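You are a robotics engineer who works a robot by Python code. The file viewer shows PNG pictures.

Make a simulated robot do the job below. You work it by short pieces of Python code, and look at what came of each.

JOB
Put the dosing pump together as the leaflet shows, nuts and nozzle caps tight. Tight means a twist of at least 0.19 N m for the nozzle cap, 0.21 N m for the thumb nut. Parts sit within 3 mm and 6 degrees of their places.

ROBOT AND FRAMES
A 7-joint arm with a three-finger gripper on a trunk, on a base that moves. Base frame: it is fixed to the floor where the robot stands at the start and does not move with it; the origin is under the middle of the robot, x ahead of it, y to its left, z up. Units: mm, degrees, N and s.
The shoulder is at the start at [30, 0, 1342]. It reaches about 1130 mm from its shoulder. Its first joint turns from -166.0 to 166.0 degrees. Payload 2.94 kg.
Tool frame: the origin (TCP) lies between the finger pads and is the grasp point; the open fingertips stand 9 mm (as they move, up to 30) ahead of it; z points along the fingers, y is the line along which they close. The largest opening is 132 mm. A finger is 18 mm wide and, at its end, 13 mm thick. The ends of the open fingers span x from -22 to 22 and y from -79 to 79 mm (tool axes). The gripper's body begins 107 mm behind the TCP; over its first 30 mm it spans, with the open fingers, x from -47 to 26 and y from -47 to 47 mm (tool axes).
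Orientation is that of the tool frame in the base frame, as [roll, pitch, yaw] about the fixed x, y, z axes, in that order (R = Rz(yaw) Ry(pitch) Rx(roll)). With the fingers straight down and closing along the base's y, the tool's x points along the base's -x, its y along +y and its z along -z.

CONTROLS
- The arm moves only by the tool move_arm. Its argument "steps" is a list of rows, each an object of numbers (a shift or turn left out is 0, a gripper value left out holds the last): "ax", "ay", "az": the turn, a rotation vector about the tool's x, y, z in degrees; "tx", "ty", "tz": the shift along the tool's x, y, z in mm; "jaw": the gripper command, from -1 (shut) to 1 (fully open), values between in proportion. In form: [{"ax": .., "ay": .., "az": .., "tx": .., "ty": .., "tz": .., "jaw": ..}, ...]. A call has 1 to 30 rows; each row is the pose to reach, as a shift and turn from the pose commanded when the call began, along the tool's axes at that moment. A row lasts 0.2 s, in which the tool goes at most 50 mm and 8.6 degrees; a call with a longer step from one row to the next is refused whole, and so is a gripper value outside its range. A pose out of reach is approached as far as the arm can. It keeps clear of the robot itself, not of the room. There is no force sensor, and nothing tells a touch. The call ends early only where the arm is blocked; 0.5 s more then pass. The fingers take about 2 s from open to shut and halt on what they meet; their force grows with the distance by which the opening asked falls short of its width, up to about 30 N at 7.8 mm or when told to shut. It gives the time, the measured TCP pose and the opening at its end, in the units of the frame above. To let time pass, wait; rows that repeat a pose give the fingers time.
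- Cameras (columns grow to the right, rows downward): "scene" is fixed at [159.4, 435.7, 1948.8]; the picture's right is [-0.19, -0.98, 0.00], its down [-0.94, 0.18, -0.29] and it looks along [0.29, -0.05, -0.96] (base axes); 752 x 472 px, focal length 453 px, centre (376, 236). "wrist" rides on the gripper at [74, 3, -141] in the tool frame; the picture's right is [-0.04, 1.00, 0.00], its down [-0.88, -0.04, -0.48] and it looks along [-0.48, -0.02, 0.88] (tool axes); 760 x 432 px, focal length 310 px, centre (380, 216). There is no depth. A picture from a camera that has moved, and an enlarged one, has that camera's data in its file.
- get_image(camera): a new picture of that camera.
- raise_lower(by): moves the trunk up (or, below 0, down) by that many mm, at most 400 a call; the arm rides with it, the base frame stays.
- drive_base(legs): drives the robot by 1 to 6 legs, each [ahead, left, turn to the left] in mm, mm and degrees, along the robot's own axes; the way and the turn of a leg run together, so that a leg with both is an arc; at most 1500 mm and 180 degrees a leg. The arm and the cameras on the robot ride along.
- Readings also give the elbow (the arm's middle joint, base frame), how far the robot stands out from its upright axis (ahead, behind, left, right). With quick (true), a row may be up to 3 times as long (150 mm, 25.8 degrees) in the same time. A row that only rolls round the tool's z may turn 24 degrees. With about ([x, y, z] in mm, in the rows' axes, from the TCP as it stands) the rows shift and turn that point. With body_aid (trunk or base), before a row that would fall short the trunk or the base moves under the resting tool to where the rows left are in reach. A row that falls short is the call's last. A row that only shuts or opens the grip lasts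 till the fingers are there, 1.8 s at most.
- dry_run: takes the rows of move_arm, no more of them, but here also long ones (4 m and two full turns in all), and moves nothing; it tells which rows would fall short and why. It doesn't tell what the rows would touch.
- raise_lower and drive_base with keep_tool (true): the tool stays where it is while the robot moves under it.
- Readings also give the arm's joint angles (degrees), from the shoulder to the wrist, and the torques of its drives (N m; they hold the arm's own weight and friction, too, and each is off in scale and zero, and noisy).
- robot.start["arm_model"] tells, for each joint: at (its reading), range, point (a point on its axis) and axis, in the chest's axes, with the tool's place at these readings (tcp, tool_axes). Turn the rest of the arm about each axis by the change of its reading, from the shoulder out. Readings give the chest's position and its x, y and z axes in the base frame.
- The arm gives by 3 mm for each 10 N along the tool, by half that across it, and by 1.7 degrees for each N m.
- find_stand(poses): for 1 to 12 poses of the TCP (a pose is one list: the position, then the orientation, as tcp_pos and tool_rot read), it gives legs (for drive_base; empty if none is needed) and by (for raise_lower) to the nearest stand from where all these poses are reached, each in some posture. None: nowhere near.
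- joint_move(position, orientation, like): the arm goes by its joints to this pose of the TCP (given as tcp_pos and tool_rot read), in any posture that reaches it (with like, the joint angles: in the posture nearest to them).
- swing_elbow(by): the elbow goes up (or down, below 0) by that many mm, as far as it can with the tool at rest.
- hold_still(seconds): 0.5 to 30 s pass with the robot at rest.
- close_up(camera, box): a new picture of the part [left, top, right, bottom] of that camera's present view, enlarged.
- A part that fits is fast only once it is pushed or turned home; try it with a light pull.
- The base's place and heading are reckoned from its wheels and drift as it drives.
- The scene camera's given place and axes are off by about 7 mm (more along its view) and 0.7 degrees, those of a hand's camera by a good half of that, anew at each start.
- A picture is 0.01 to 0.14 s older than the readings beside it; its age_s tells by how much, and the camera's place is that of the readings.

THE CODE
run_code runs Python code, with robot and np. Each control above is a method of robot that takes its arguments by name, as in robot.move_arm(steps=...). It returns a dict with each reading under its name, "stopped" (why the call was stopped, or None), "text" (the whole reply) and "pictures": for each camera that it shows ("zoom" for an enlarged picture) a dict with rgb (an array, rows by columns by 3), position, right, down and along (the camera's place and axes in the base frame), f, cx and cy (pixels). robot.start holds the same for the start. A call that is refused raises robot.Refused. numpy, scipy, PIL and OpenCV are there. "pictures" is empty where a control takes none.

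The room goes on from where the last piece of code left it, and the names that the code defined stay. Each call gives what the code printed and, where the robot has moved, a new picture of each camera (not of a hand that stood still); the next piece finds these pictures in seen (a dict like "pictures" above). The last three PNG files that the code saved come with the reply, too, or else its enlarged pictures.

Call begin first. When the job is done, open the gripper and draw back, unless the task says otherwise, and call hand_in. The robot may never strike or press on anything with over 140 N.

Request:
begin()

```text
The code runs in /workdir/runs/start0.
clock: 0.0
tcp_pos: [540.0, -20.4, 1182.5]
tool_rot: [-180.0, -0.1, -179.9]
gripper_width: 131.9
joint angles: [2.4, 6.9, 28.0, 101.4, 0.0, 43.4, -2.4]
joint torques: [-1.06, -29.33, -20.71, -15.32, -0.04, 0.07, -0.24]
elbow: [216.2, -5.3, 1722.8]
trunk travel left (down, up): [-406.0, 134.0]
robot x, y, heading: [0.4, -0.8, -0.1]
stands out: [593.0, 270.0, 280.0, 270.0]
chest position: [5.7, -0.3, 1339.9]
chest axes: [[1.0, 0.0, -0.0042], [0.0, 1.0, -0.0008], [0.0042, 0.0008, 1.0]]
at 0 s; pictures: scene, wrist
```

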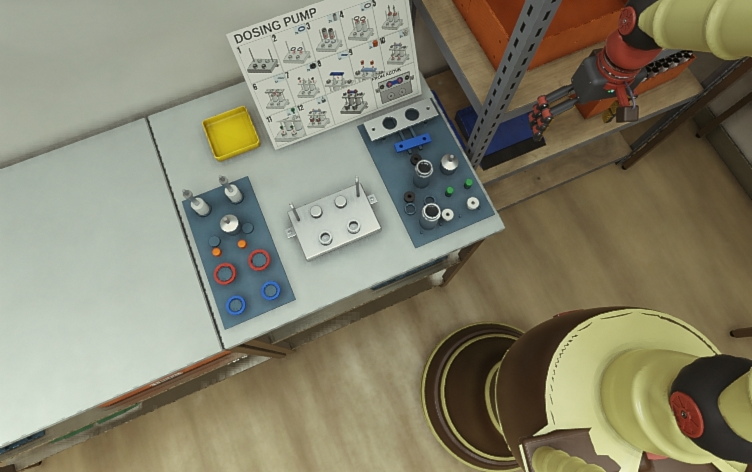

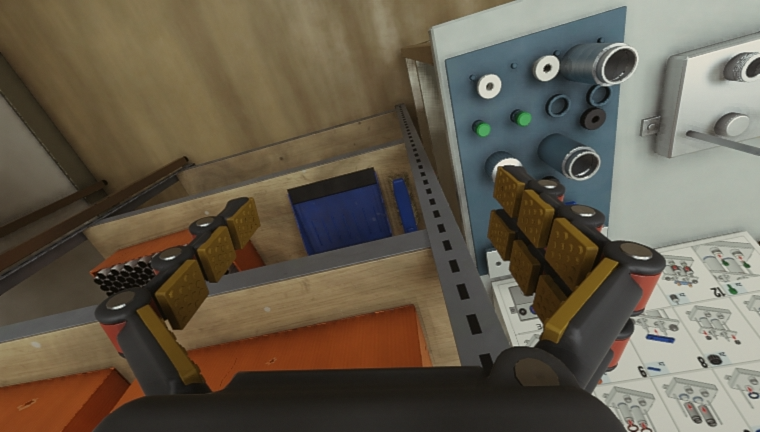

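```python
import time, json
from PIL import Image
print({k:v for k,v in robot.start.items() if k not in('pictures','text')})
for c,p in robot.start['pictures'].items(): print(c,{k:v for k,v in p.items() if k!='rgb'})
r=robot.close_up(camera='scene',box=[220,0,440,150])
print(r['text']); print(r['pictures']['zoom']['rgb'].shape)
Image.fromarray(r['pictures']['zoom']['rgb']).save('a.png')
r=robot.close_up(camera='scene',box=[340,90,520,260])
Image.fromarray(r['pictures']['zoom']['rgb']).save('b.png')
r=robot.close_up(camera='scene',box=[170,160,400,340])
Image.fromarray(r['pictures']['zoom']['rgb']).save('c.png')
```

```text
{'stopped': None, 'clock': 0.0, 'tcp_pos': [540.0, -20.4, 1182.5], 'tool_rot': [-180.0, -0.1, -179.9], 'gripper_width': 131.9, 'joint angles': [2.4, 6.9, 28.0, 101.4, 0.0, 43.4, -2.4], 'joint torques': [-1.06, -29.33, -20.71, -15.32, -0.04, 0.07, -0.24], 'elbow': [216.2, -5.3, 1722.8], 'trunk travel left (down, up)': [-406.0, 134.0], 'robot x, y, heading': [0.4, -0.8, -0.1], 'stands out': [593.0, 270.0, 280.0, 270.0], 'chest position': [5.7, -0.3, 1339.9], 'chest axes': [[1.0, 0.0, -0.0042], [0.0, 1.0, -0.0008], [0.0042, 0.0008, 1.0]], 'arm_model': {'at': [2.42, 6.93, 28.03, 101.44, 0.0, 43.43, -2.43], 'range': [[-164.0, 164.0], [-84.0, 118.0], [-26.0, 95.0], [2.0, 147.0], [-164.0, 164.0], [-115.0, 115.0], [-172.0, 172.0]], 'point': [[25.2, -1.0, -176.8], [24.4, -1.1, 1.2], [50.4, -2.4, 223.3], [211.8, -9.4, 383.4], [333.2, -14.5, 316.9], [527.4, -22.5, 114.4], [527.9, -22.4, 44.4]], 'axis': [[0.0042, 0.0008, -1.0], [0.0423, 0.9991, 0.001], [0.0423, 0.9991, 0.001], [0.0423, 0.9991, 0.001], [0.6921, -0.0286, -0.7213], [0.0423, 0.9991, 0.001], [0.0073, 0.0007, -1.0]], 'slides': [False, False, False, False, False, False, False], 'tcp': [529.4, -22.3, -153.6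], 'tool_axes': [[-1.0, 0.0, -0.0073], [0.0, 1.0, 0.0007], [0.0073, 0.0007, -1.0]]}}
scene {'position': array([ 159.4,  435.7, 1948.8]), 'right': array([-0.1869, -0.9824,  0.    ]), 'down': array([-0.9397,  0.1788, -0.2916]), 'along': array([ 0.2865, -0.0545, -0.9565]), 'f': 453.2, 'cx': 376.0, 'cy': 236.0, 'age_s': 0.095}
wrist {'position': array([ 464.7,  -17.9, 1322.1]), 'right': array([ 4.290e-02,  9.991e-01, -1.000e-04]), 'down': array([ 0.8791, -0.0378,  0.4752]), 'along': array([ 0.4747, -0.0205, -0.8799]), 'f': 310.0, 'cx': 380.0, 'cy': 216.0, 'age_s': 0.092}
3.15 times; it has an f, cx and cy of its own
(472, 752, 3)
at 0 s; pictures: a.png, b.png, c.png
```

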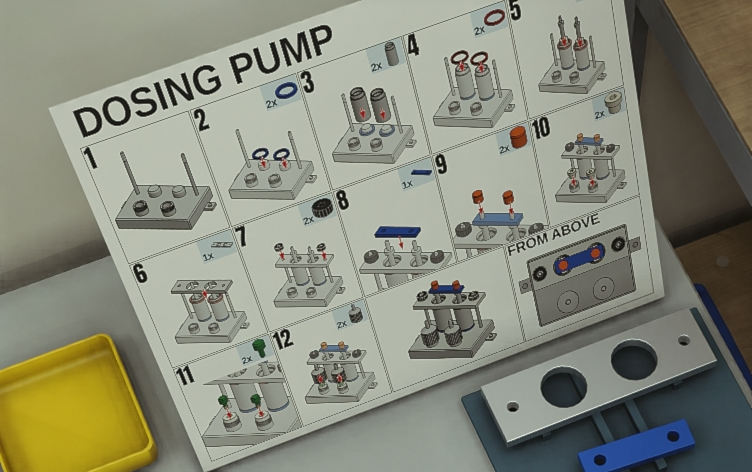

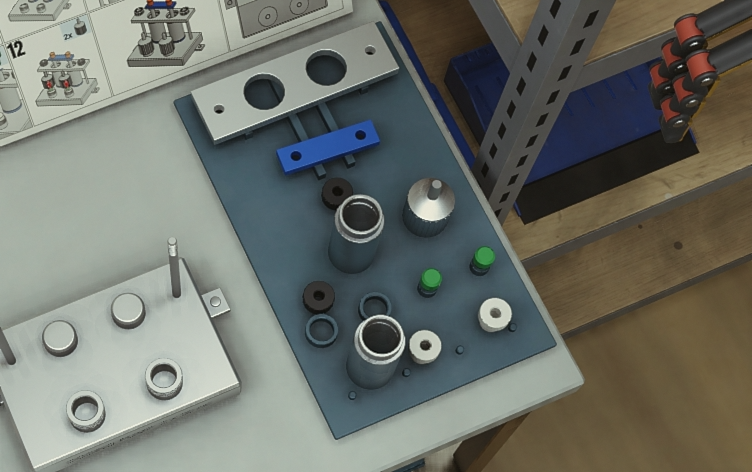

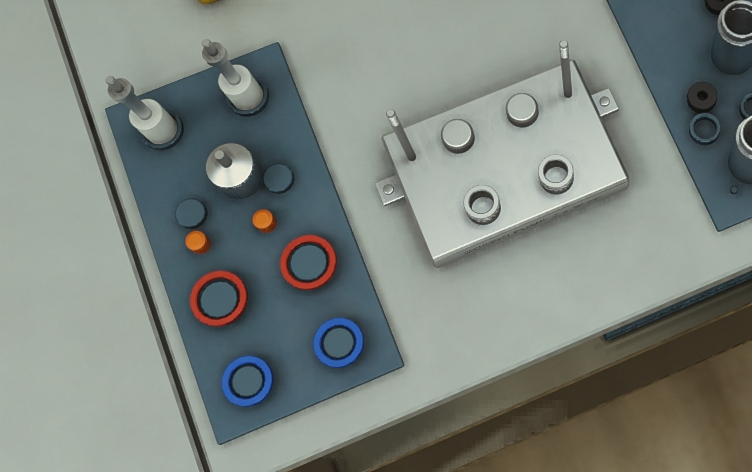

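```python
def zoom(cam,box,name=None):
    r=robot.close_up(camera=cam,box=[int(b) for b in box]); p=r['pictures']['zoom']
    if name: Image.fromarray(p['rgb']).save(name)
    return p
zoom('scene',[235,20,350,92],'a.png');zoom('scene',[310,0,425,72],'b.png');zoom('scene',[250,70,365,142],'c.png')
```

```text
at 0 s; pictures: a.png, b.png, c.png
```

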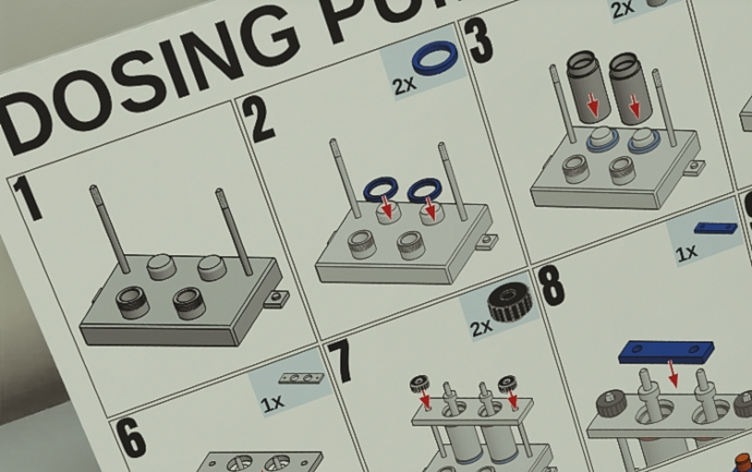

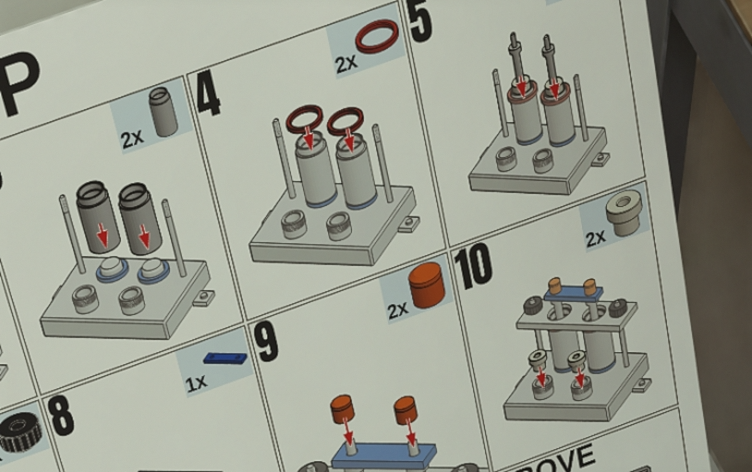

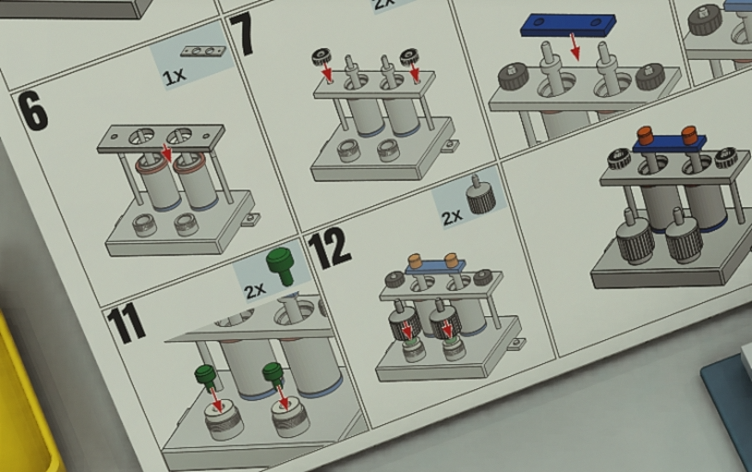

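```python
zoom('scene',[315,45,430,117],'a.png');zoom('scene',[275,175,390,265],'b.png');zoom('scene',[385,150,500,235],'c.png')
```

```text
at 0 s; pictures: a.png, b.png, c.png
```

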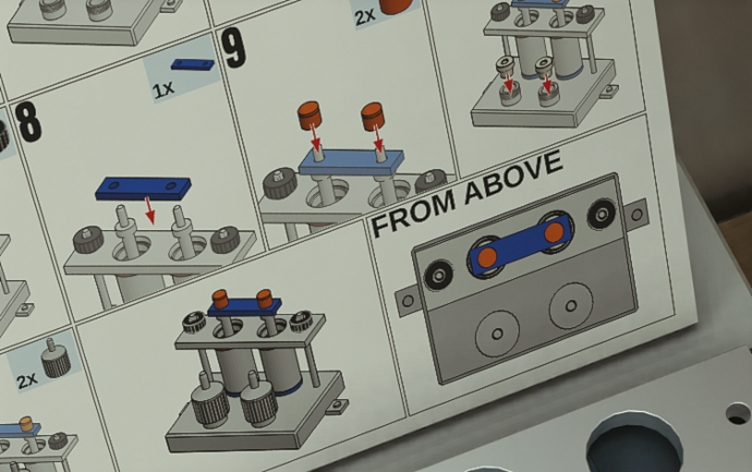

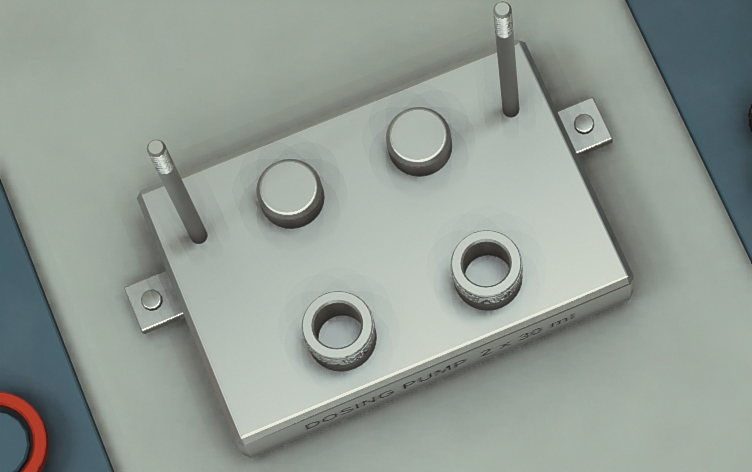

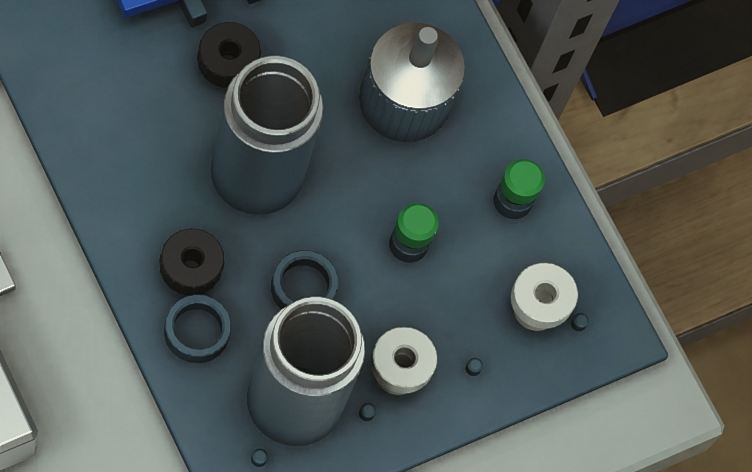

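```python
from scipy.spatial.transform import Rotation as Rot
import cv2
np.set_printoptions(precision=2,suppress=True,linewidth=160)
def ray(p,u,v):
    d=np.array(p['along'])+(u-p['cx'])/p['f']*np.array(p['right'])+(v-p['cy'])/p['f']*np.array(p['down'])
    return np.array(p['position'],float),d/np.linalg.norm(d)
def onz(p,u,v,z):
    o,d=ray(p,u,v); return o+d*(z-o[2])/d[2]
def proj(p,X):
    X=np.asarray(X,float)-p['position']; z=X@p['along']
    return np.stack([p['cx']+p['f']*(X@p['right'])/z,p['cy']+p['f']*(X@p['down'])/z],-1)
def tri(rays):
    A=np.zeros((3,3));b=np.zeros(3)
    for o,d in rays:
        M=np.eye(3)-np.outer(d,d);A+=M;b+=M@o
    X=np.linalg.solve(A,b)
    return X,[float(np.linalg.norm(np.cross(X-o,d))) for o,d in rays]
S0=robot.start['pictures']['scene'];W0=robot.start['pictures']['wrist']
for n,a,b in [('seat',(473,203),(489,86)),('seat2',(447,215),(546,68)),('green',(469,183),(482,128)),('matcorner',(494,214),(447,59)),('matcorner2',(416,248),(626,7)),('bench corner',(505,227),(432,28)),('lug',(373,199),(650,126)),('barrel',(431,211),(617,63))]:
    print(n,tri([ray(S0,*a),ray(W0,*b)]))
# shelf post: plane from each camera
def planeof(p,a,b):
    o,d1=ray(p,*a);o,d2=ray(p,*b);n=np.cross(d1,d2);n/=np.linalg.norm(n);return n,n@o
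n1,c1=planeof(S0,(477,160),(542,5));n2,c2=planeof(W0,(403,110),(485,360))
for z in (900,1200): print(np.linalg.solve(np.array([n1,n2,[0,0,1]]),[c1,c2,z]))
```

```text
seat (array([514.33, 121.13, 890.88]), [1.3046571769503938, 1.304657176950591])
seat2 (array([496.49, 191.56, 887.9 ]), [1.2872791924740712, 1.2872791924740858])
green (array([567.94, 117.97, 891.61]), [1.7488137517248061, 1.7488137517248508])
matcorner (array([482.12,  69.65, 869.77]), [1.9994108923550944, 1.9994108923549625])
matcorner2 (array([433.37, 282.87, 869.82]), [0.3350994684590024, 0.3350994684590134])
bench corner (array([445.78,  49.56, 863.68]), [1.3978342852874894, 1.3978342852874774])
lug (array([579.29, 363.31, 871.71]), [0.9341232623739506, 0.9341232623742235])
barrel (array([492.34, 239.53, 947.63]), [3.080921282596119, 3.0809212825962167])
[670.46  53.1  900.  ]
[ 680.48   54.01 1200.  ]
at 0 s; pictures: none, as the robot has not moved
```

```python
class St: pass
st=St(); st.r=robot.start; st.jaw=1.0; st.log=[]
def RofE(e): return Rot.from_euler('xyz',e,degrees=True).as_matrix()
def pose(r=None):
    r=r or st.r
    return np.array(r['tcp_pos'],float),RofE(r['tool_rot'])
def Rdown(yaw):
    # yaw=0: start orientation (camera toward -x base, closing along y)
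    return Rot.from_euler('z',yaw,degrees=True).as_matrix()@np.diag([-1.,1,-1])
def yawof(R): return np.degrees(np.arctan2(-R[1,0],-R[0,0]))
def show(r=None):
    r=r or st.r
    P,R=pose(r)
    print('t',r['clock'],'P',P,'yaw %.2f'%yawof(R),'z',np.round(np.degrees(R[:2,2]),2),'w',r['gripper_width'],'stop',r['stopped'],'J',r['joint angles'])
def upd(r):
    st.r=r; st.log.append({k:v for k,v in r.items() if k not in('pictures',)})
    if r['stopped']: print('STOPPED:',r['stopped'])
    return r
def rows_to(dp,rv,n,jaw=None,ease=True):
    rows=[]
    for i in range(1,n+1):
        s=i/n
        if ease and n>=4: s=0.5*s+0.5*(0.5-0.5*np.cos(np.pi*s))
        row=dict(tx=dp[0]*s,ty=dp[1]*s,tz=dp[2]*s,ax=rv[0]*s,ay=rv[1]*s,az=rv[2]*s)
        row={k:float(v) for k,v in row.items()}
        if jaw is not None: row['jaw']=float(jaw)
        rows.append(row)
    return rows
def goto(pos=None,R=None,step=30,astep=6,jaw=None,dry=False):
    P0,R0=pose()
    pos=P0 if pos is None else np.array(pos,float)
    if R is None: R=R0
    elif np.isscalar(R): R=Rdown(R)
    dp=R0.T@(pos-P0); rv=Rot.from_matrix(R0.T@R).as_rotvec(degrees=True)
    n=int(max(1,np.ceil(np.linalg.norm(dp)/step),np.ceil(np.linalg.norm(rv)/astep)))
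    if dry: return robot.dry_run(steps=rows_to(dp,rv,min(n,30)))
    if n>30:
        k=int(np.ceil(n/30))
        for i in range(1,k+1):
            r=goto(P0+(pos-P0)*i/k*(1 if i==k else 1),R0@Rot.from_rotvec(rv*i/k,degrees=True).as_matrix(),step*1.05,astep*1.05,jaw)
            if r['stopped']: break
        return r
    if jaw is not None: st.jaw=jaw
    return upd(robot.move_arm(steps=rows_to(dp,rv,n,jaw)))
r=goto([450,-20,1200],0); show(); print(r['text']); print(r['pictures'].keys())
for n,uv,z in [('piston',(200,208),900),('piston2',(233,194),900),('blue',(236,305),880),('plate',(400,118),885),('base',(333,222),895)]:
    print(n,onz(S0,*uv,z))
for uv in [(275,150),(427,96),(222,350),(505,229)]: print(onz(S0,*uv,868))
def eul(R): return list(map(float,Rot.from_matrix(R).as_euler('xyz',degrees=True)))
print(robot.find_stand(poses=[list(map(float,onz(S0,*uv,z)))+eul(Rdown(12)) for uv,z in [((200,208),890),((200,208),1050),((236,305),890),((400,118),890),((473,203),890)]]))
```

```text
t 1.9 P [ 445.4  -21.5 1200.4] yaw 0.10 z [-0.1 -0. ] w 131.9 stop None J [3.0, -5.5, 29.5, 114.3, 0.0, 41.5, -3.0]
clock: 1.9
tcp_pos: [445.4, -21.5, 1200.4]
tool_rot: [-180.0, -0.1, -179.9]
gripper_width: 131.9
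joint angles: [3.0, -5.5, 29.5, 114.3, 0.0, 41.5, -3.0]
joint torques: [-0.56, -21.24, -18.01, -15.17, -0.04, 0.17, -0.2]
elbow: [141.1, -5.6, 1750.9]
joints allow a turn about the tool's z of: [170.0, -170.0]
trunk travel left (down, up): [-406.0, 134.0]
robot x, y, heading: [0.4, -0.8, -0.1]
stands out: [501.0, 270.0, 280.0, 270.0]
chest position: [3.4, 0.7, 1340.6]
chest axes: [[1.0, 0.0, -0.0028], [0.0, 1.0, -0.0008], [0.0028, 0.0008, 1.0]]
dict_keys([])
piston [625.57 788.81 900.  ]
piston2 [647.49 705.28 900.  ]
blue [374.21 730.64 880.  ]
plate [789.14 250.77 885.  ]
base [530.05 472.61 895.  ]
[766.83 592.22 868.  ]
[852.67 160.91 868.  ]
[278.66 776.05 868.  ]
[440.74  53.22 868.  ]
{'stopped': None, 'text': 'legs: [[75.0, 375.0, 0.0]]\nby: -100.0', 'legs': [[75.0, 375.0, 0.0]], 'by': -100.0, 'pictures': {}}
at 2 s; pictures: scene, wrist
```

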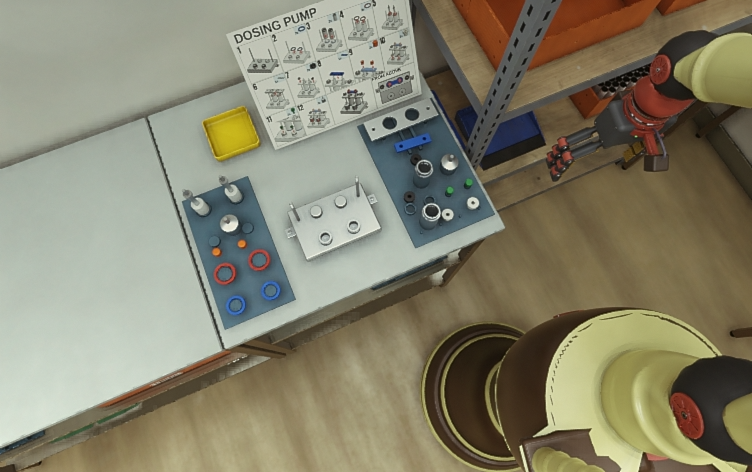

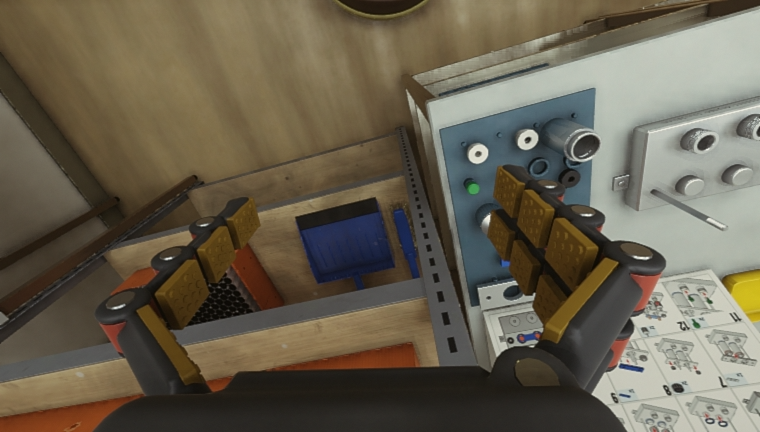

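```python
r=upd(robot.drive_base(legs=[[30,280,0]])); print(r['text'])
```

```text
clock: 4.1
tcp_pos: [476.2, 258.9, 1200.0]
tool_rot: [179.9, -0.1, 180.0]
gripper_width: 131.9
joint angles: [3.3, -5.5, 29.5, 114.3, 0.0, 41.6, -3.2]
joint torques: [-1.23, -21.59, -18.14, -15.21, -0.06, 0.08, -0.36]
elbow: [167.0, 274.0, 1752.3]
trunk travel left (down, up): [-406.0, 134.0]
robot x, y, heading: [28.1, 285.4, 0.1]
stands out: [501.0, 271.0, 277.0, 270.0]
chest position: [33.8, 282.6, 1340.8]
chest axes: [[1.0, -0.0004, -0.003], [0.0004, 1.0, 0.0006], [0.003, -0.0006, 1.0]]
at 4 s; pictures: scene, wrist
```

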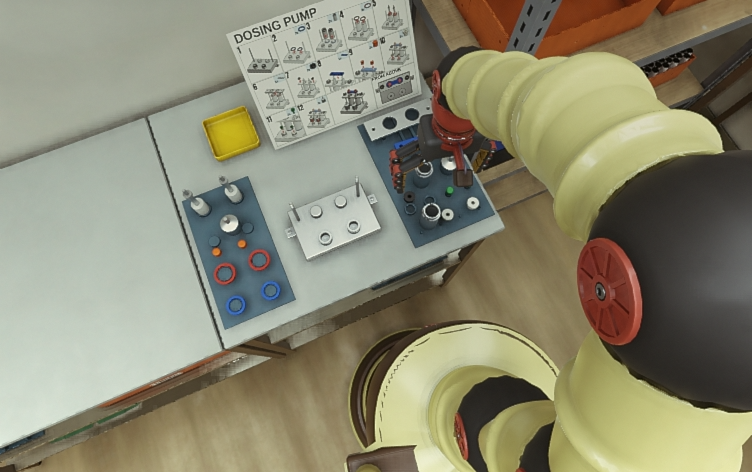

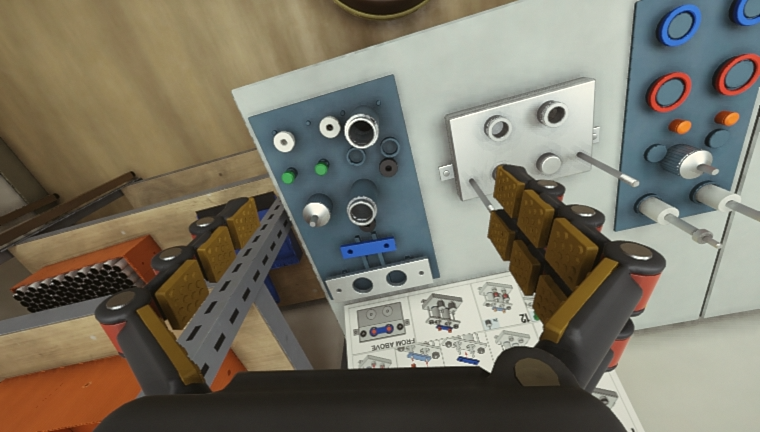

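```python
r=goto([530,330,1170],10); show()
r=upd(robot.raise_lower(by=-110,keep_tool=True)); print(r['text'])
for p in [(626,789,900),(626,789,1100),(374,731,890),(790,250,890),(496,191,890),(514,121,890),(500,470,1100),(420,470,1100)]:
    print(p,goto(p,12,dry=True)['text'])
```

```text
t 5.3 P [ 530.8  333.  1170.3] yaw 10.00 z [-0.13 -0.43] w 131.9 stop None J [-6.2, 3.1, 30.1, 106.4, -0.5, 40.3, -3.5]
clock: 7.7
tcp_pos: [530.9, 333.2, 1171.3]
tool_rot: [-179.8, 0.1, -170.0]
gripper_width: 131.9
joint angles: [-6.1, -3.6, 25.9, 103.3, -0.2, 54.1, -3.7]
joint torques: [-1.01, -24.18, -19.46, -16.72, -0.14, 0.03, -0.23]
elbow: [169.6, 293.4, 1647.7]
trunk travel left (down, up): [-296.0, 244.0]
robot x, y, heading: [28.0, 285.0, 0.1]
stands out: [555.0, 271.0, 281.0, 270.0]
chest position: [34.6, 284.3, 1232.9]
chest axes: [[1.0, -0.0006, -0.0035], [0.0005, 1.0, -0.0013], [0.0035, 0.0013, 1.0]]
(626, 789, 900) every row is in reach
(626, 789, 1100) every row is in reach
(374, 731, 890) every row is in reach
(790, 250, 890) every row is in reach
(496, 191, 890) every row is in reach
(514, 121, 890) every row is in reach
(500, 470, 1100) every row is in reach
(420, 470, 1100) every row is in reach
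at 8 s; pictures: scene, wrist
```

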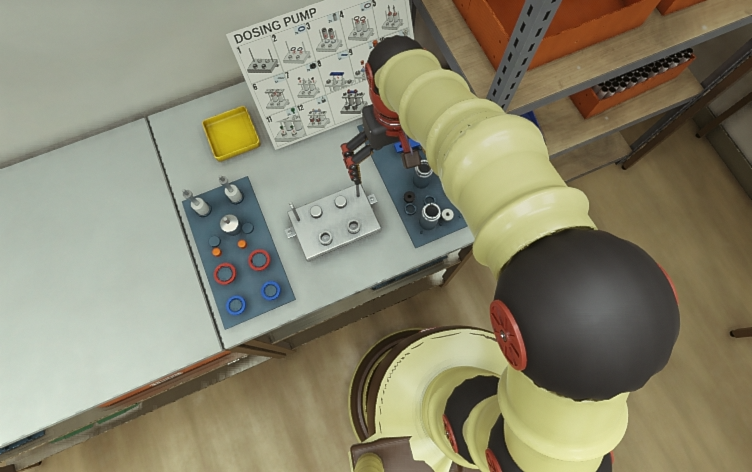

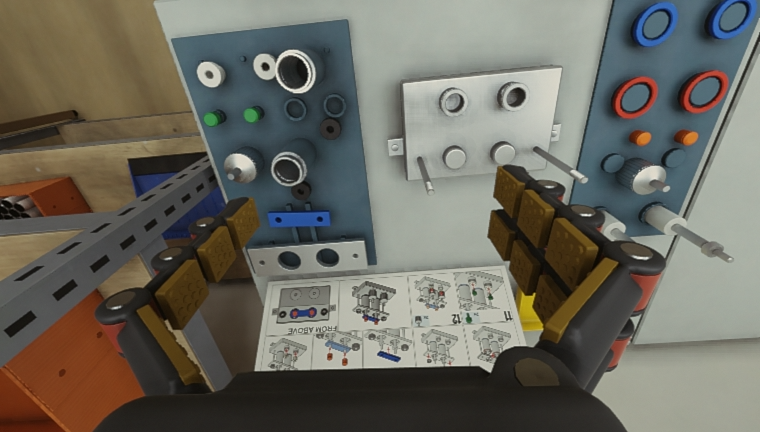

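```python
W1=seen['wrist']
print(tri([ray(S0,357.5,179),ray(W1,431,190)]))
print(tri([ray(S0,187,192.5),ray(W1,729,258)]))
print(tri([ray(S0,315.5,210.5),ray(W1,503,153)]))
r=goto([540,470,1090],12); show(); print(r['chest position'],r['chest axes'])
for i in range(3):
    r=upd(robot.hold_still(seconds=0.7)); show(); print(r['chest position'],r['chest axes'])
r=goto([540,470,1090],12); show(); print(r['chest position'],r['chest axes'])
r=robot.get_image(camera='wrist'); print({k:v for k,v in r.items() if k!='pictures'}); p=r['pictures']['wrist']
with np.printoptions(precision=6): print({k:v for k,v in p.items() if k!='rgb'})
p=zoom('wrist',[280,40,480,200],'a.png')
with np.printoptions(precision=6): print({k:v for k,v in p.items() if k!='rgb'},p['rgb'].shape)
```

```text
(array([589.13, 397.34, 991.11]), [0.40741871404053565, 0.4074187140402804])
(array([627.09, 782.37, 997.  ]), [1.4766595962701698, 1.476659596270161])
(array([565.63, 509.41, 891.95]), [3.290089069605854, 3.2900890696060836])
t 10.1 P [ 540.7  470.2 1087.9] yaw 12.00 z [-0.06 -0.22] w 131.9 stop None J [-21.3, 5.7, 29.5, 98.5, 0.0, 46.3, 9.3]
[34.5, 285.1, 1234.3] [[1.0, -0.0005, -0.004], [0.0005, 1.0, -0.0023], [0.004, 0.0023, 1.0]]
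t 10.8 P [ 540.6  470.2 1087.8] yaw 12.00 z [-0.06 -0.22] w 131.9 stop None J [-21.3, 5.7, 29.6, 98.5, 0.0, 46.2, 9.3]
[34.5, 285.0, 1234.3] [[1.0, -0.0006, -0.0039], [0.0005, 1.0, -0.0023], [0.0039, 0.0023, 1.0]]
t 11.5 P [ 540.6  470.2 1087.8] yaw 12.00 z [-0.06 -0.22] w 131.9 stop None J [-21.3, 5.7, 29.6, 98.5, 0.0, 46.2, 9.3]
[34.5, 285.0, 1234.3] [[1.0, -0.0005, -0.0039], [0.0005, 1.0, -0.0023], [0.0039, 0.0023, 1.0]]
t 12.2 P [ 540.6  470.2 1087.8] yaw 12.00 z [-0.06 -0.22] w 131.9 stop None J [-21.3, 5.7, 29.6, 98.5, 0.0, 46.2, 9.3]
[34.5, 285.0, 1234.3] [[1.0, -0.0005, -0.0039], [0.0005, 1.0, -0.0023], [0.0039, 0.0023, 1.0]]
t 12.8 P [ 540.5  469.9 1090.5] yaw 12.10 z [-0.16  0.27] w 131.9 stop None J [-21.1, 5.3, 29.5, 98.8, 0.5, 46.2, 8.7]
[34.2, 284.9, 1234.3] [[1.0, -0.0005, -0.0037], [0.0005, 1.0, -0.0022], [0.0037, 0.0022, 1.0]]
{'stopped': None, 'text': 'taken', 'taken': ''}
{'position': array([ 466.7,  456.4, 1231.5]), 'right': array([-0.1657,  0.9861,  0.0052]), 'down': array([0.8685, 0.1435, 0.4745]), 'along': array([ 0.4672,  0.0832, -0.8803]), 'f': 310.0, 'cx': 380.0, 'cy': 216.0, 'age_s': 0.092}
{'position': array([ 466.7,  456.4, 1231.5]), 'right': array([-0.1657,  0.9861,  0.0052]), 'down': array([0.8685, 0.1435, 0.4745]), 'along': array([ 0.4672,  0.0832, -0.8803]), 'f': 837.1, 'cx': 380.0, 'cy': 475.2, 'age_s': 0.092} (432, 760, 3)
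at 13 s; pictures: scene, wrist, a.png
```

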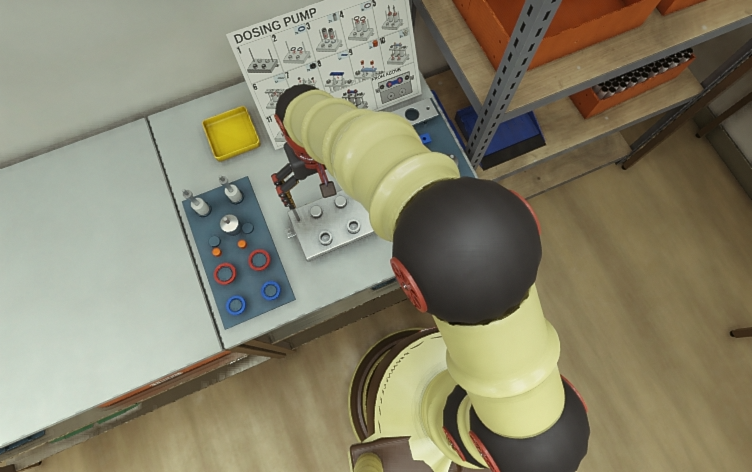

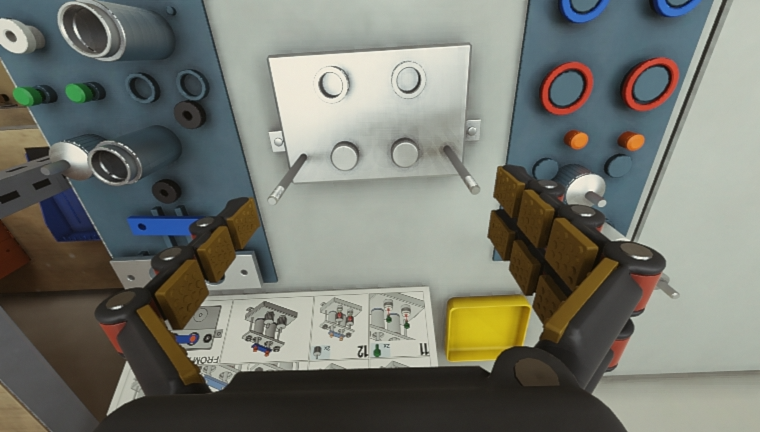

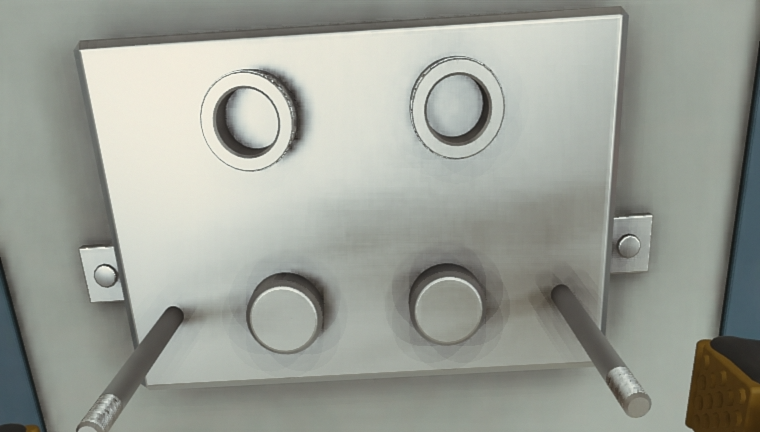

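```python
t=time.time()
a=zoom('wrist',[300,48,426,120]);b=zoom('wrist',[310,120,436,192]);c=zoom('wrist',[530,50,690,160]);d=zoom('wrist',[420,135,546,207])
print(time.time()-t,a['f'],c['f'])
def mosaic(ims,name,cols=2,scale=1.0):
    ims=[i['rgb'] if isinstance(i,dict) else i for i in ims]
    h=max(i.shape[0] for i in ims);w=max(i.shape[1] for i in ims)
    rows=(len(ims)+cols-1)//cols
    M=np.zeros((rows*h,cols*w,3),np.uint8)
    for k,i in enumerate(ims): M[k//cols*h:k//cols*h+i.shape[0],k%cols*w:k%cols*w+i.shape[1]]=i
    if scale!=1: M=cv2.resize(M,None,fx=scale,fy=scale,interpolation=cv2.INTER_AREA)
    Image.fromarray(M).save(name)
mosaic([a,b,c,d],'a.png')
```

```text
3.2813210487365723 1860.3 1217.6
at 13 s; pictures: a.png
```

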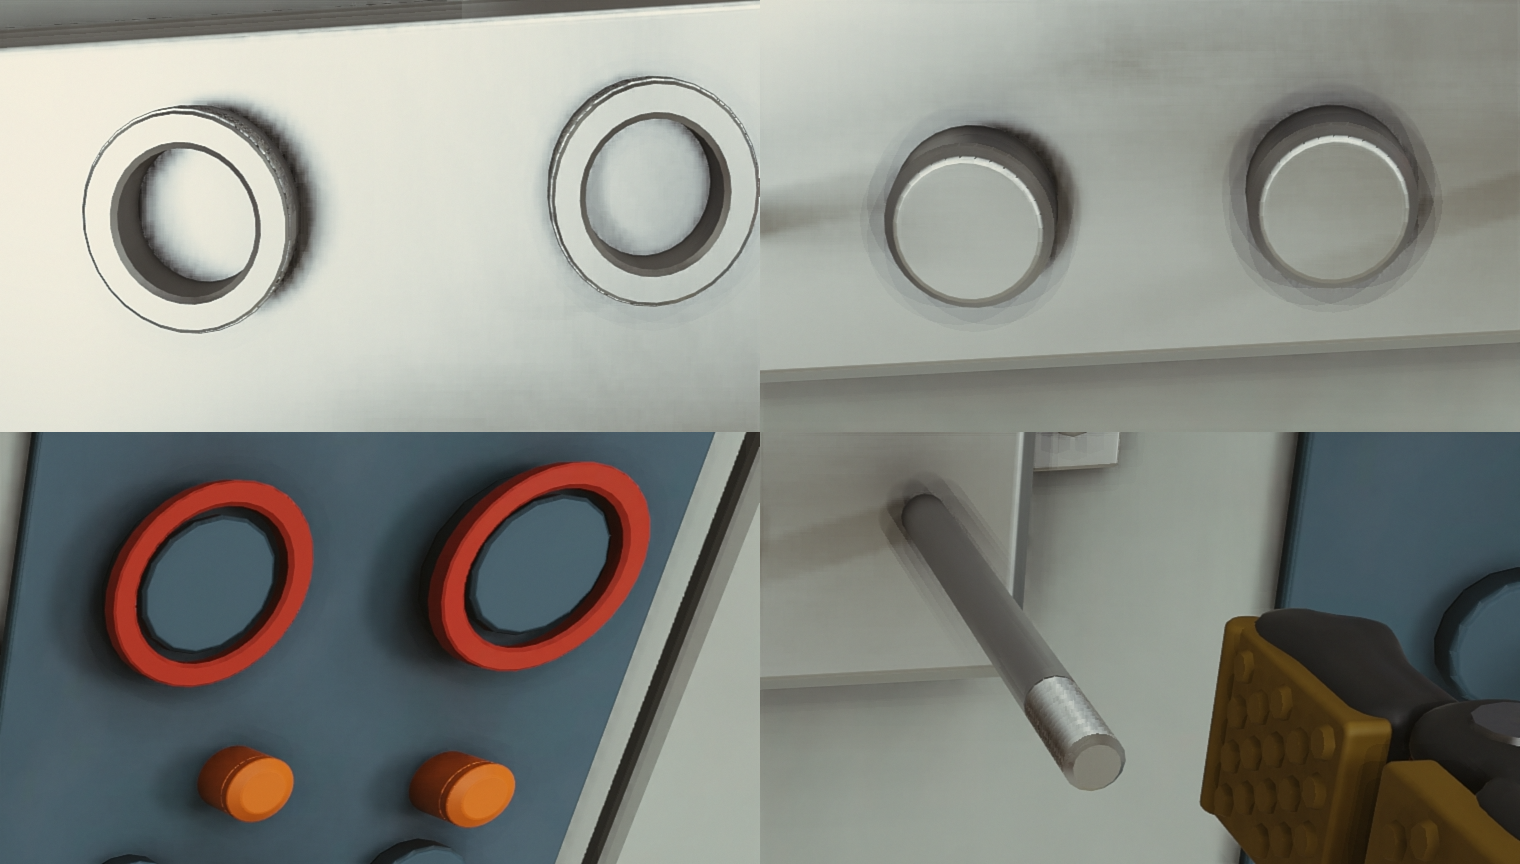

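```python
import pickle
W2=seen['wrist']
feat={'portR':tri([ray(W1,452.5,102),ray(W2,331,85)])[0],'portL':tri([ray(W1,514,95),ray(W2,408.5,80)])[0],
      'studR':tri([ray(W1,431,190),ray(W2,272,201)])[0],'studL':tri([ray(W1,583,179),ray(W2,476,190)])[0]}
print(feat)
def wpic():
    p=robot.get_image(camera='wrist')['pictures']['wrist']; p['P']=st.r['tcp_pos'];p['E']=st.r['tool_rot']; return p
def corr(p): return p
def look(full,X,size=40,cam='wrist'):
    q=corr(full) if cam=='wrist' else full
    u,v=proj(q,X); d=(np.asarray(X)-q['position'])@q['along']
    H,W=full['rgb'].shape[:2]
    if d<20 or not(0<u<W and 0<v<H): return None
    h=max(H/6,size*full['f']/d); h=min(h,H); w=h*W/H
    l=np.clip(u-w/2,0,W-w);t=np.clip(v-h/2,0,H-h)
    return zoom(cam,[round(l),round(t),round(l+w),round(t+h)])
calv=[]
def calview(pos,R):
    goto(pos,R,step=35,astep=7); 
    f=wpic(); v={'full':f,'r':{k:x for k,x in st.r.items() if k!='pictures'}}
    for k,X in feat.items(): v[k]=look(f,X,45 if 'port' in k else 25)
    calv.append(v); show()
def tilt(yaw,ax,ay): return Rdown(yaw)@Rot.from_rotvec([ax,ay,0],degrees=True).as_matrix()
for pos,yaw in [((540,470,1090),12),((550,470,1035),12),((540,460,1035),-35),((530,460,1035),-80),((520,460,1040),-125),((520,460,1110),-125),((530,450,1110),-60)]:
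    calview(pos,yaw)
mosaic([v['full'] for v in calv],'a.png',3,0.6)
```

```text
{'portR': array([503.68, 417.14, 912.95]), 'portL': array([486.67, 488.88, 913.04]), 'studR': array([ 581.02,  392.31, 1014.79]), 'studL': array([ 548.55,  546.51, 1011.42])}
t 13.4 P [ 537.1  470.6 1091.3] yaw 12.00 z [ 0.18 -0.37] w 131.9 stop None J [-21.6, 5.1, 29.6, 99.0, -0.5, 46.1, 9.9]
t 14.3 P [ 552.5  467.3 1035.3] yaw 11.90 z [-0.16  0.27] w 131.9 stop None J [-20.4, 10.0, 32.2, 97.1, 0.5, 40.4, 8.1]
t 16.1 P [ 541.3  460.5 1034.7] yaw -35.40 z [-0.14 -0.02] w 131.9 stop None J [-20.4, 8.6, 32.7, 98.9, 0.1, 39.8, 55.6]
t 18.1 P [ 528.3  460.1 1034.3] yaw -79.60 z [-0.04  0.2 ] w 131.9 stop None J [-20.7, 6.9, 33.3, 100.7, 0.4, 38.7, 99.9]
t 19.7 P [ 521.5  461.4 1040.3] yaw -125.00 z [ 0.13 -0.34] w 131.9 stop None J [-21.4, 5.8, 33.3, 101.5, -0.5, 39.1, 146.8]
t 20.6 P [ 523.1  458.5 1111.1] yaw -125.00 z [0.25 0.19] w 131.9 stop None J [-20.8, 1.6, 29.2, 101.4, 0.1, 47.3, 145.7]
t 22.9 P [ 525.7  452.5 1109.7] yaw -60.20 z [-0.4  -0.11] w 131.9 stop None J [-19.8, 2.0, 29.3, 101.0, 0.2, 47.7, 79.8]
at 23 s; pictures: scene, wrist, a.png
```

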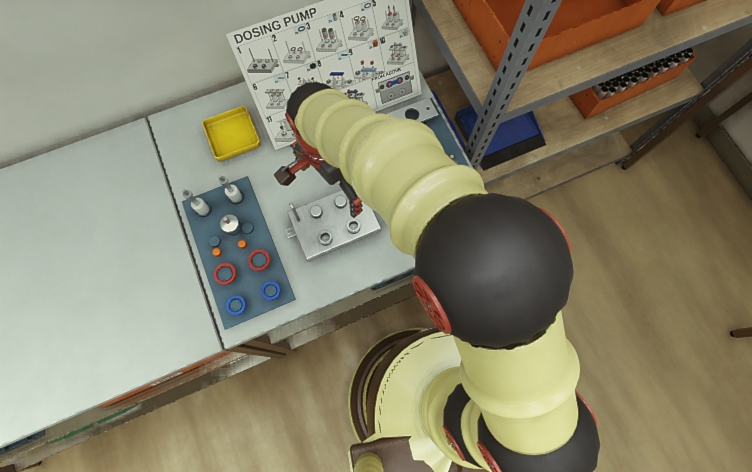

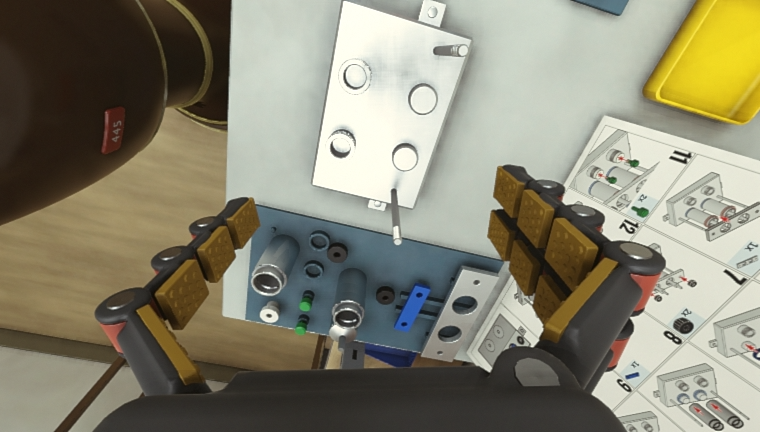

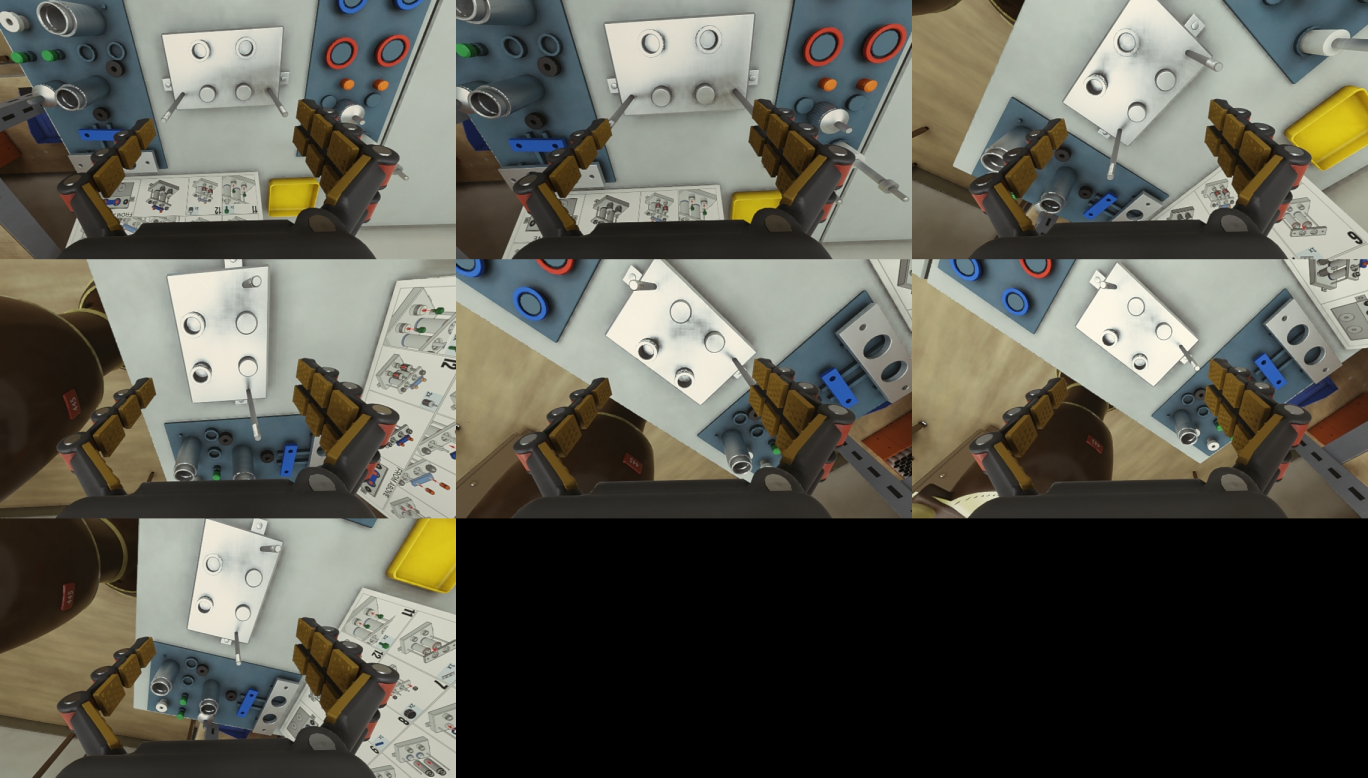

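```python
for pos,R in [((560,470,1075),60),((550,490,1075),105),((520,490,1075),150),((520,490,1140),150),((540,480,1140),80),((530,470,1090),tilt(12,15,0)),((530,470,1090),tilt(12,-15,0)),((500,470,1085),tilt(12,0,-18)),((530,470,1085),tilt(12,0,15)),((500,470,1065),12),((470,470,1130),12)]:
    calview(pos,R)
mosaic([v['full'] for v in calv[7:]],'a.png',3,0.6)
mosaic([v[k] if v[k] else np.zeros((432,760,3),np.uint8) for v in calv[::2] for k in feat],'b.png',4,0.4)
```

```text
t 26.9 P [ 560.8  468.6 1074.5] yaw 60.20 z [0.15 0.26] w 131.9 stop None J [-20.2, 8.1, 30.1, 96.0, 0.4, 45.2, -40.3]
t 28.8 P [ 548.3  490.7 1076. ] yaw 105.10 z [ 0.17 -0.26] w 131.9 stop None J [-23.1, 8.0, 30.1, 96.1, -0.4, 45.5, -81.9]
t 31.1 P [ 520.9  488.7 1073.7] yaw 149.50 z [-0.36 -0.02] w 131.9 stop None J [-24.0, 5.0, 31.2, 99.8, 0.2, 44.1, -125.6]
t 32.0 P [ 521.6  487.3 1139.6] yaw 150.00 z [0.29 0.3 ] w 131.9 stop None J [-23.9, 1.2, 27.6, 99.5, 0.3, 51.2, -126.3]
t 34.6 P [ 537.9  481.8 1141.3] yaw 80.40 z [-0.1   0.02] w 131.9 stop None J [-22.6, 3.1, 27.1, 97.2, 0.1, 52.5, -57.8]
Traceback (most recent call last):
  File "code11", line 3, in <module>
    calview(pos,R)
    ~~~~~~~^^^^^^^
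  File "code10", line 20, in calview
    goto(pos,R,step=35,astep=7);
    ~~~~^^^^^^^^^^^^^^^^^^^^^^^
  File "code5", line 45, in goto
    return upd(robot.move_arm(steps=rows_to(dp,rv,n,jaw)))
               ~~~~~~~~~~~~~~^^^^^^^^^^^^^^^^^^^^^^^^^^^^
Refused: row 5 steps farther than a row can; nothing moved
at 35 s; pictures: scene, wrist, 107_zoom.png, 108_zoom.png, 109_zoom.png
```

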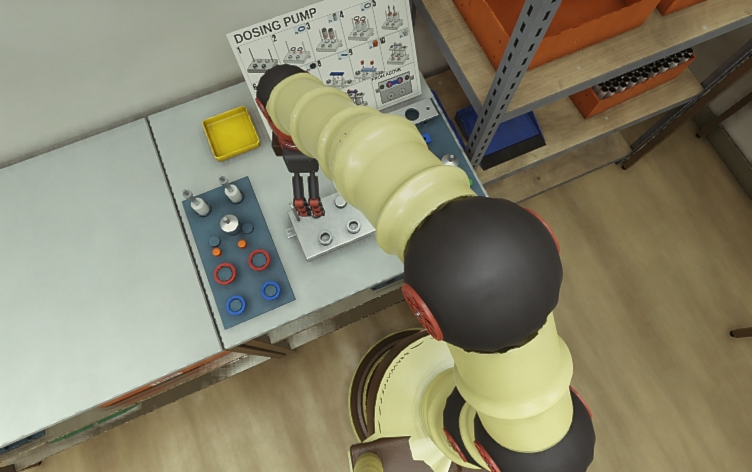

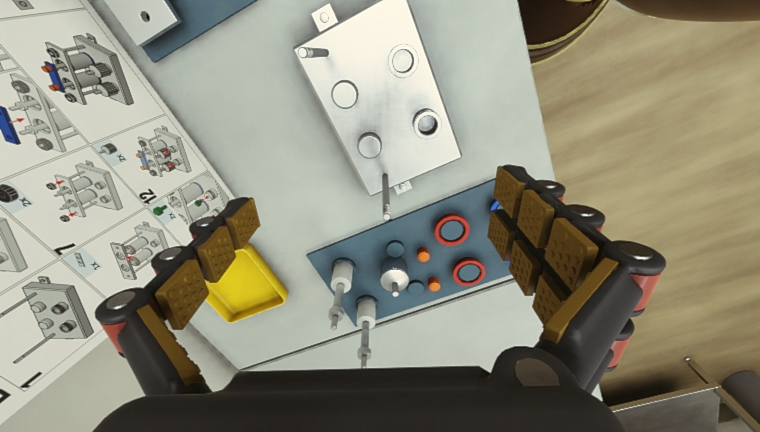

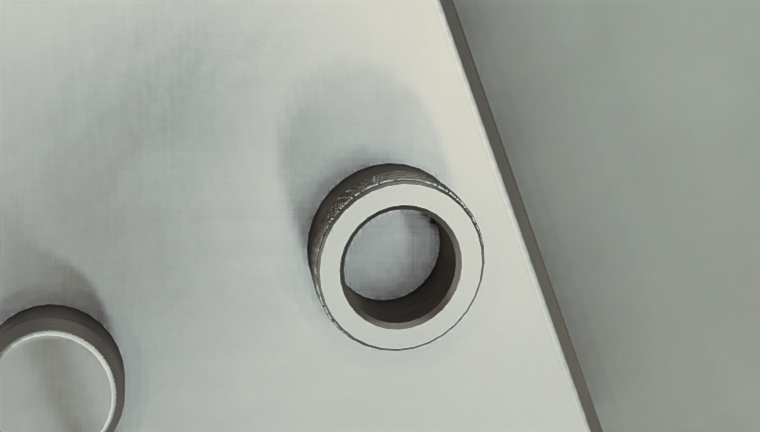

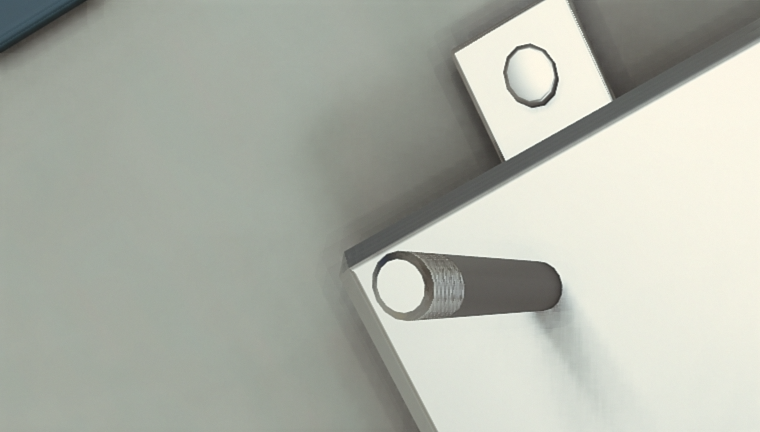

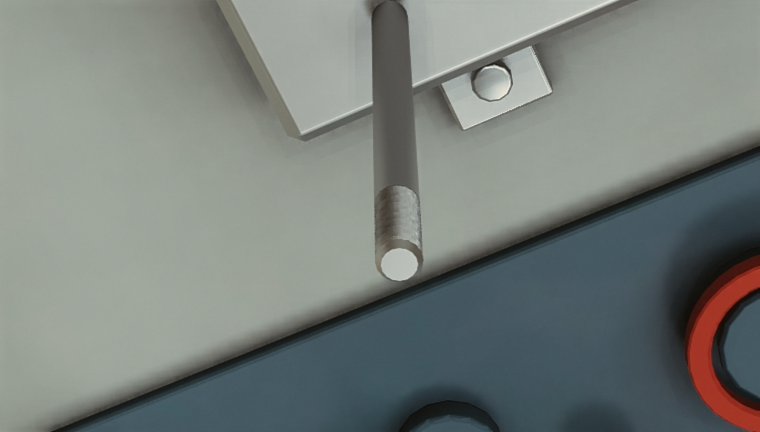

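```python
def calview(pos,R):
    goto(pos,R,step=30,astep=6); 
    f=wpic(); v={'full':f,'r':{k:x for k,x in st.r.items() if k!='pictures'}}
    for k,X in feat.items(): v[k]=look(f,X,45 if 'port' in k else 25)
    calv.append(v); show()
for pos,R in [((530,470,1095),tilt(12,15,0)),((530,470,1095),tilt(12,-15,0)),((500,470,1085),tilt(12,0,-18)),((530,470,1085),tilt(12,0,15)),((500,470,1065),12),((470,470,1130),12)]:
    calview(pos,R)
mosaic([v['full'] for v in calv[7:]],'a.png',3,0.6)
mosaic([v[k] if v[k] else np.zeros((432,760,3),np.uint8) for v in calv[::2] for k in feat],'b.png',4,0.4)
```

```text
t 37.4 P [ 530.6  469.8 1094.2] yaw 11.80 z [  3.11 -14.89] w 131.9 stop None J [-29.4, 5.4, 31.8, 96.2, -18.6, 52.5, 29.6]
t 39.1 P [ 530.4  470.8 1095.1] yaw 12.30 z [-3.24 14.87] w 131.9 stop None J [-13.7, 1.9, 33.1, 99.3, 21.3, 47.0, -13.4]
t 40.3 P [ 499.   469.4 1086.1] yaw 11.80 z [17.17  3.48] w 131.9 stop None J [-25.4, -10.4, 37.6, 113.1, -11.0, 22.5, 23.2]
t 42.7 P [ 530.8  470.1 1082.3] yaw 12.00 z [-14.13  -3.  ] w 131.9 stop None J [-20.7, 14.1, 27.3, 90.5, 2.3, 62.4, 7.2]
t 43.8 P [ 499.8  470.1 1065.8] yaw 12.00 z [-0.29 -0.06] w 131.9 stop None J [-23.0, 1.8, 33.0, 103.5, 0.1, 41.7, 11.0]
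t 44.8 P [ 469.9  470.6 1129.9] yaw 12.00 z [ 0.36 -0.23] w 131.9 stop None J [-24.8, -5.3, 29.9, 106.9, -0.4, 48.1, 13.0]
at 45 s; pictures: scene, wrist, a.png, b.png
```

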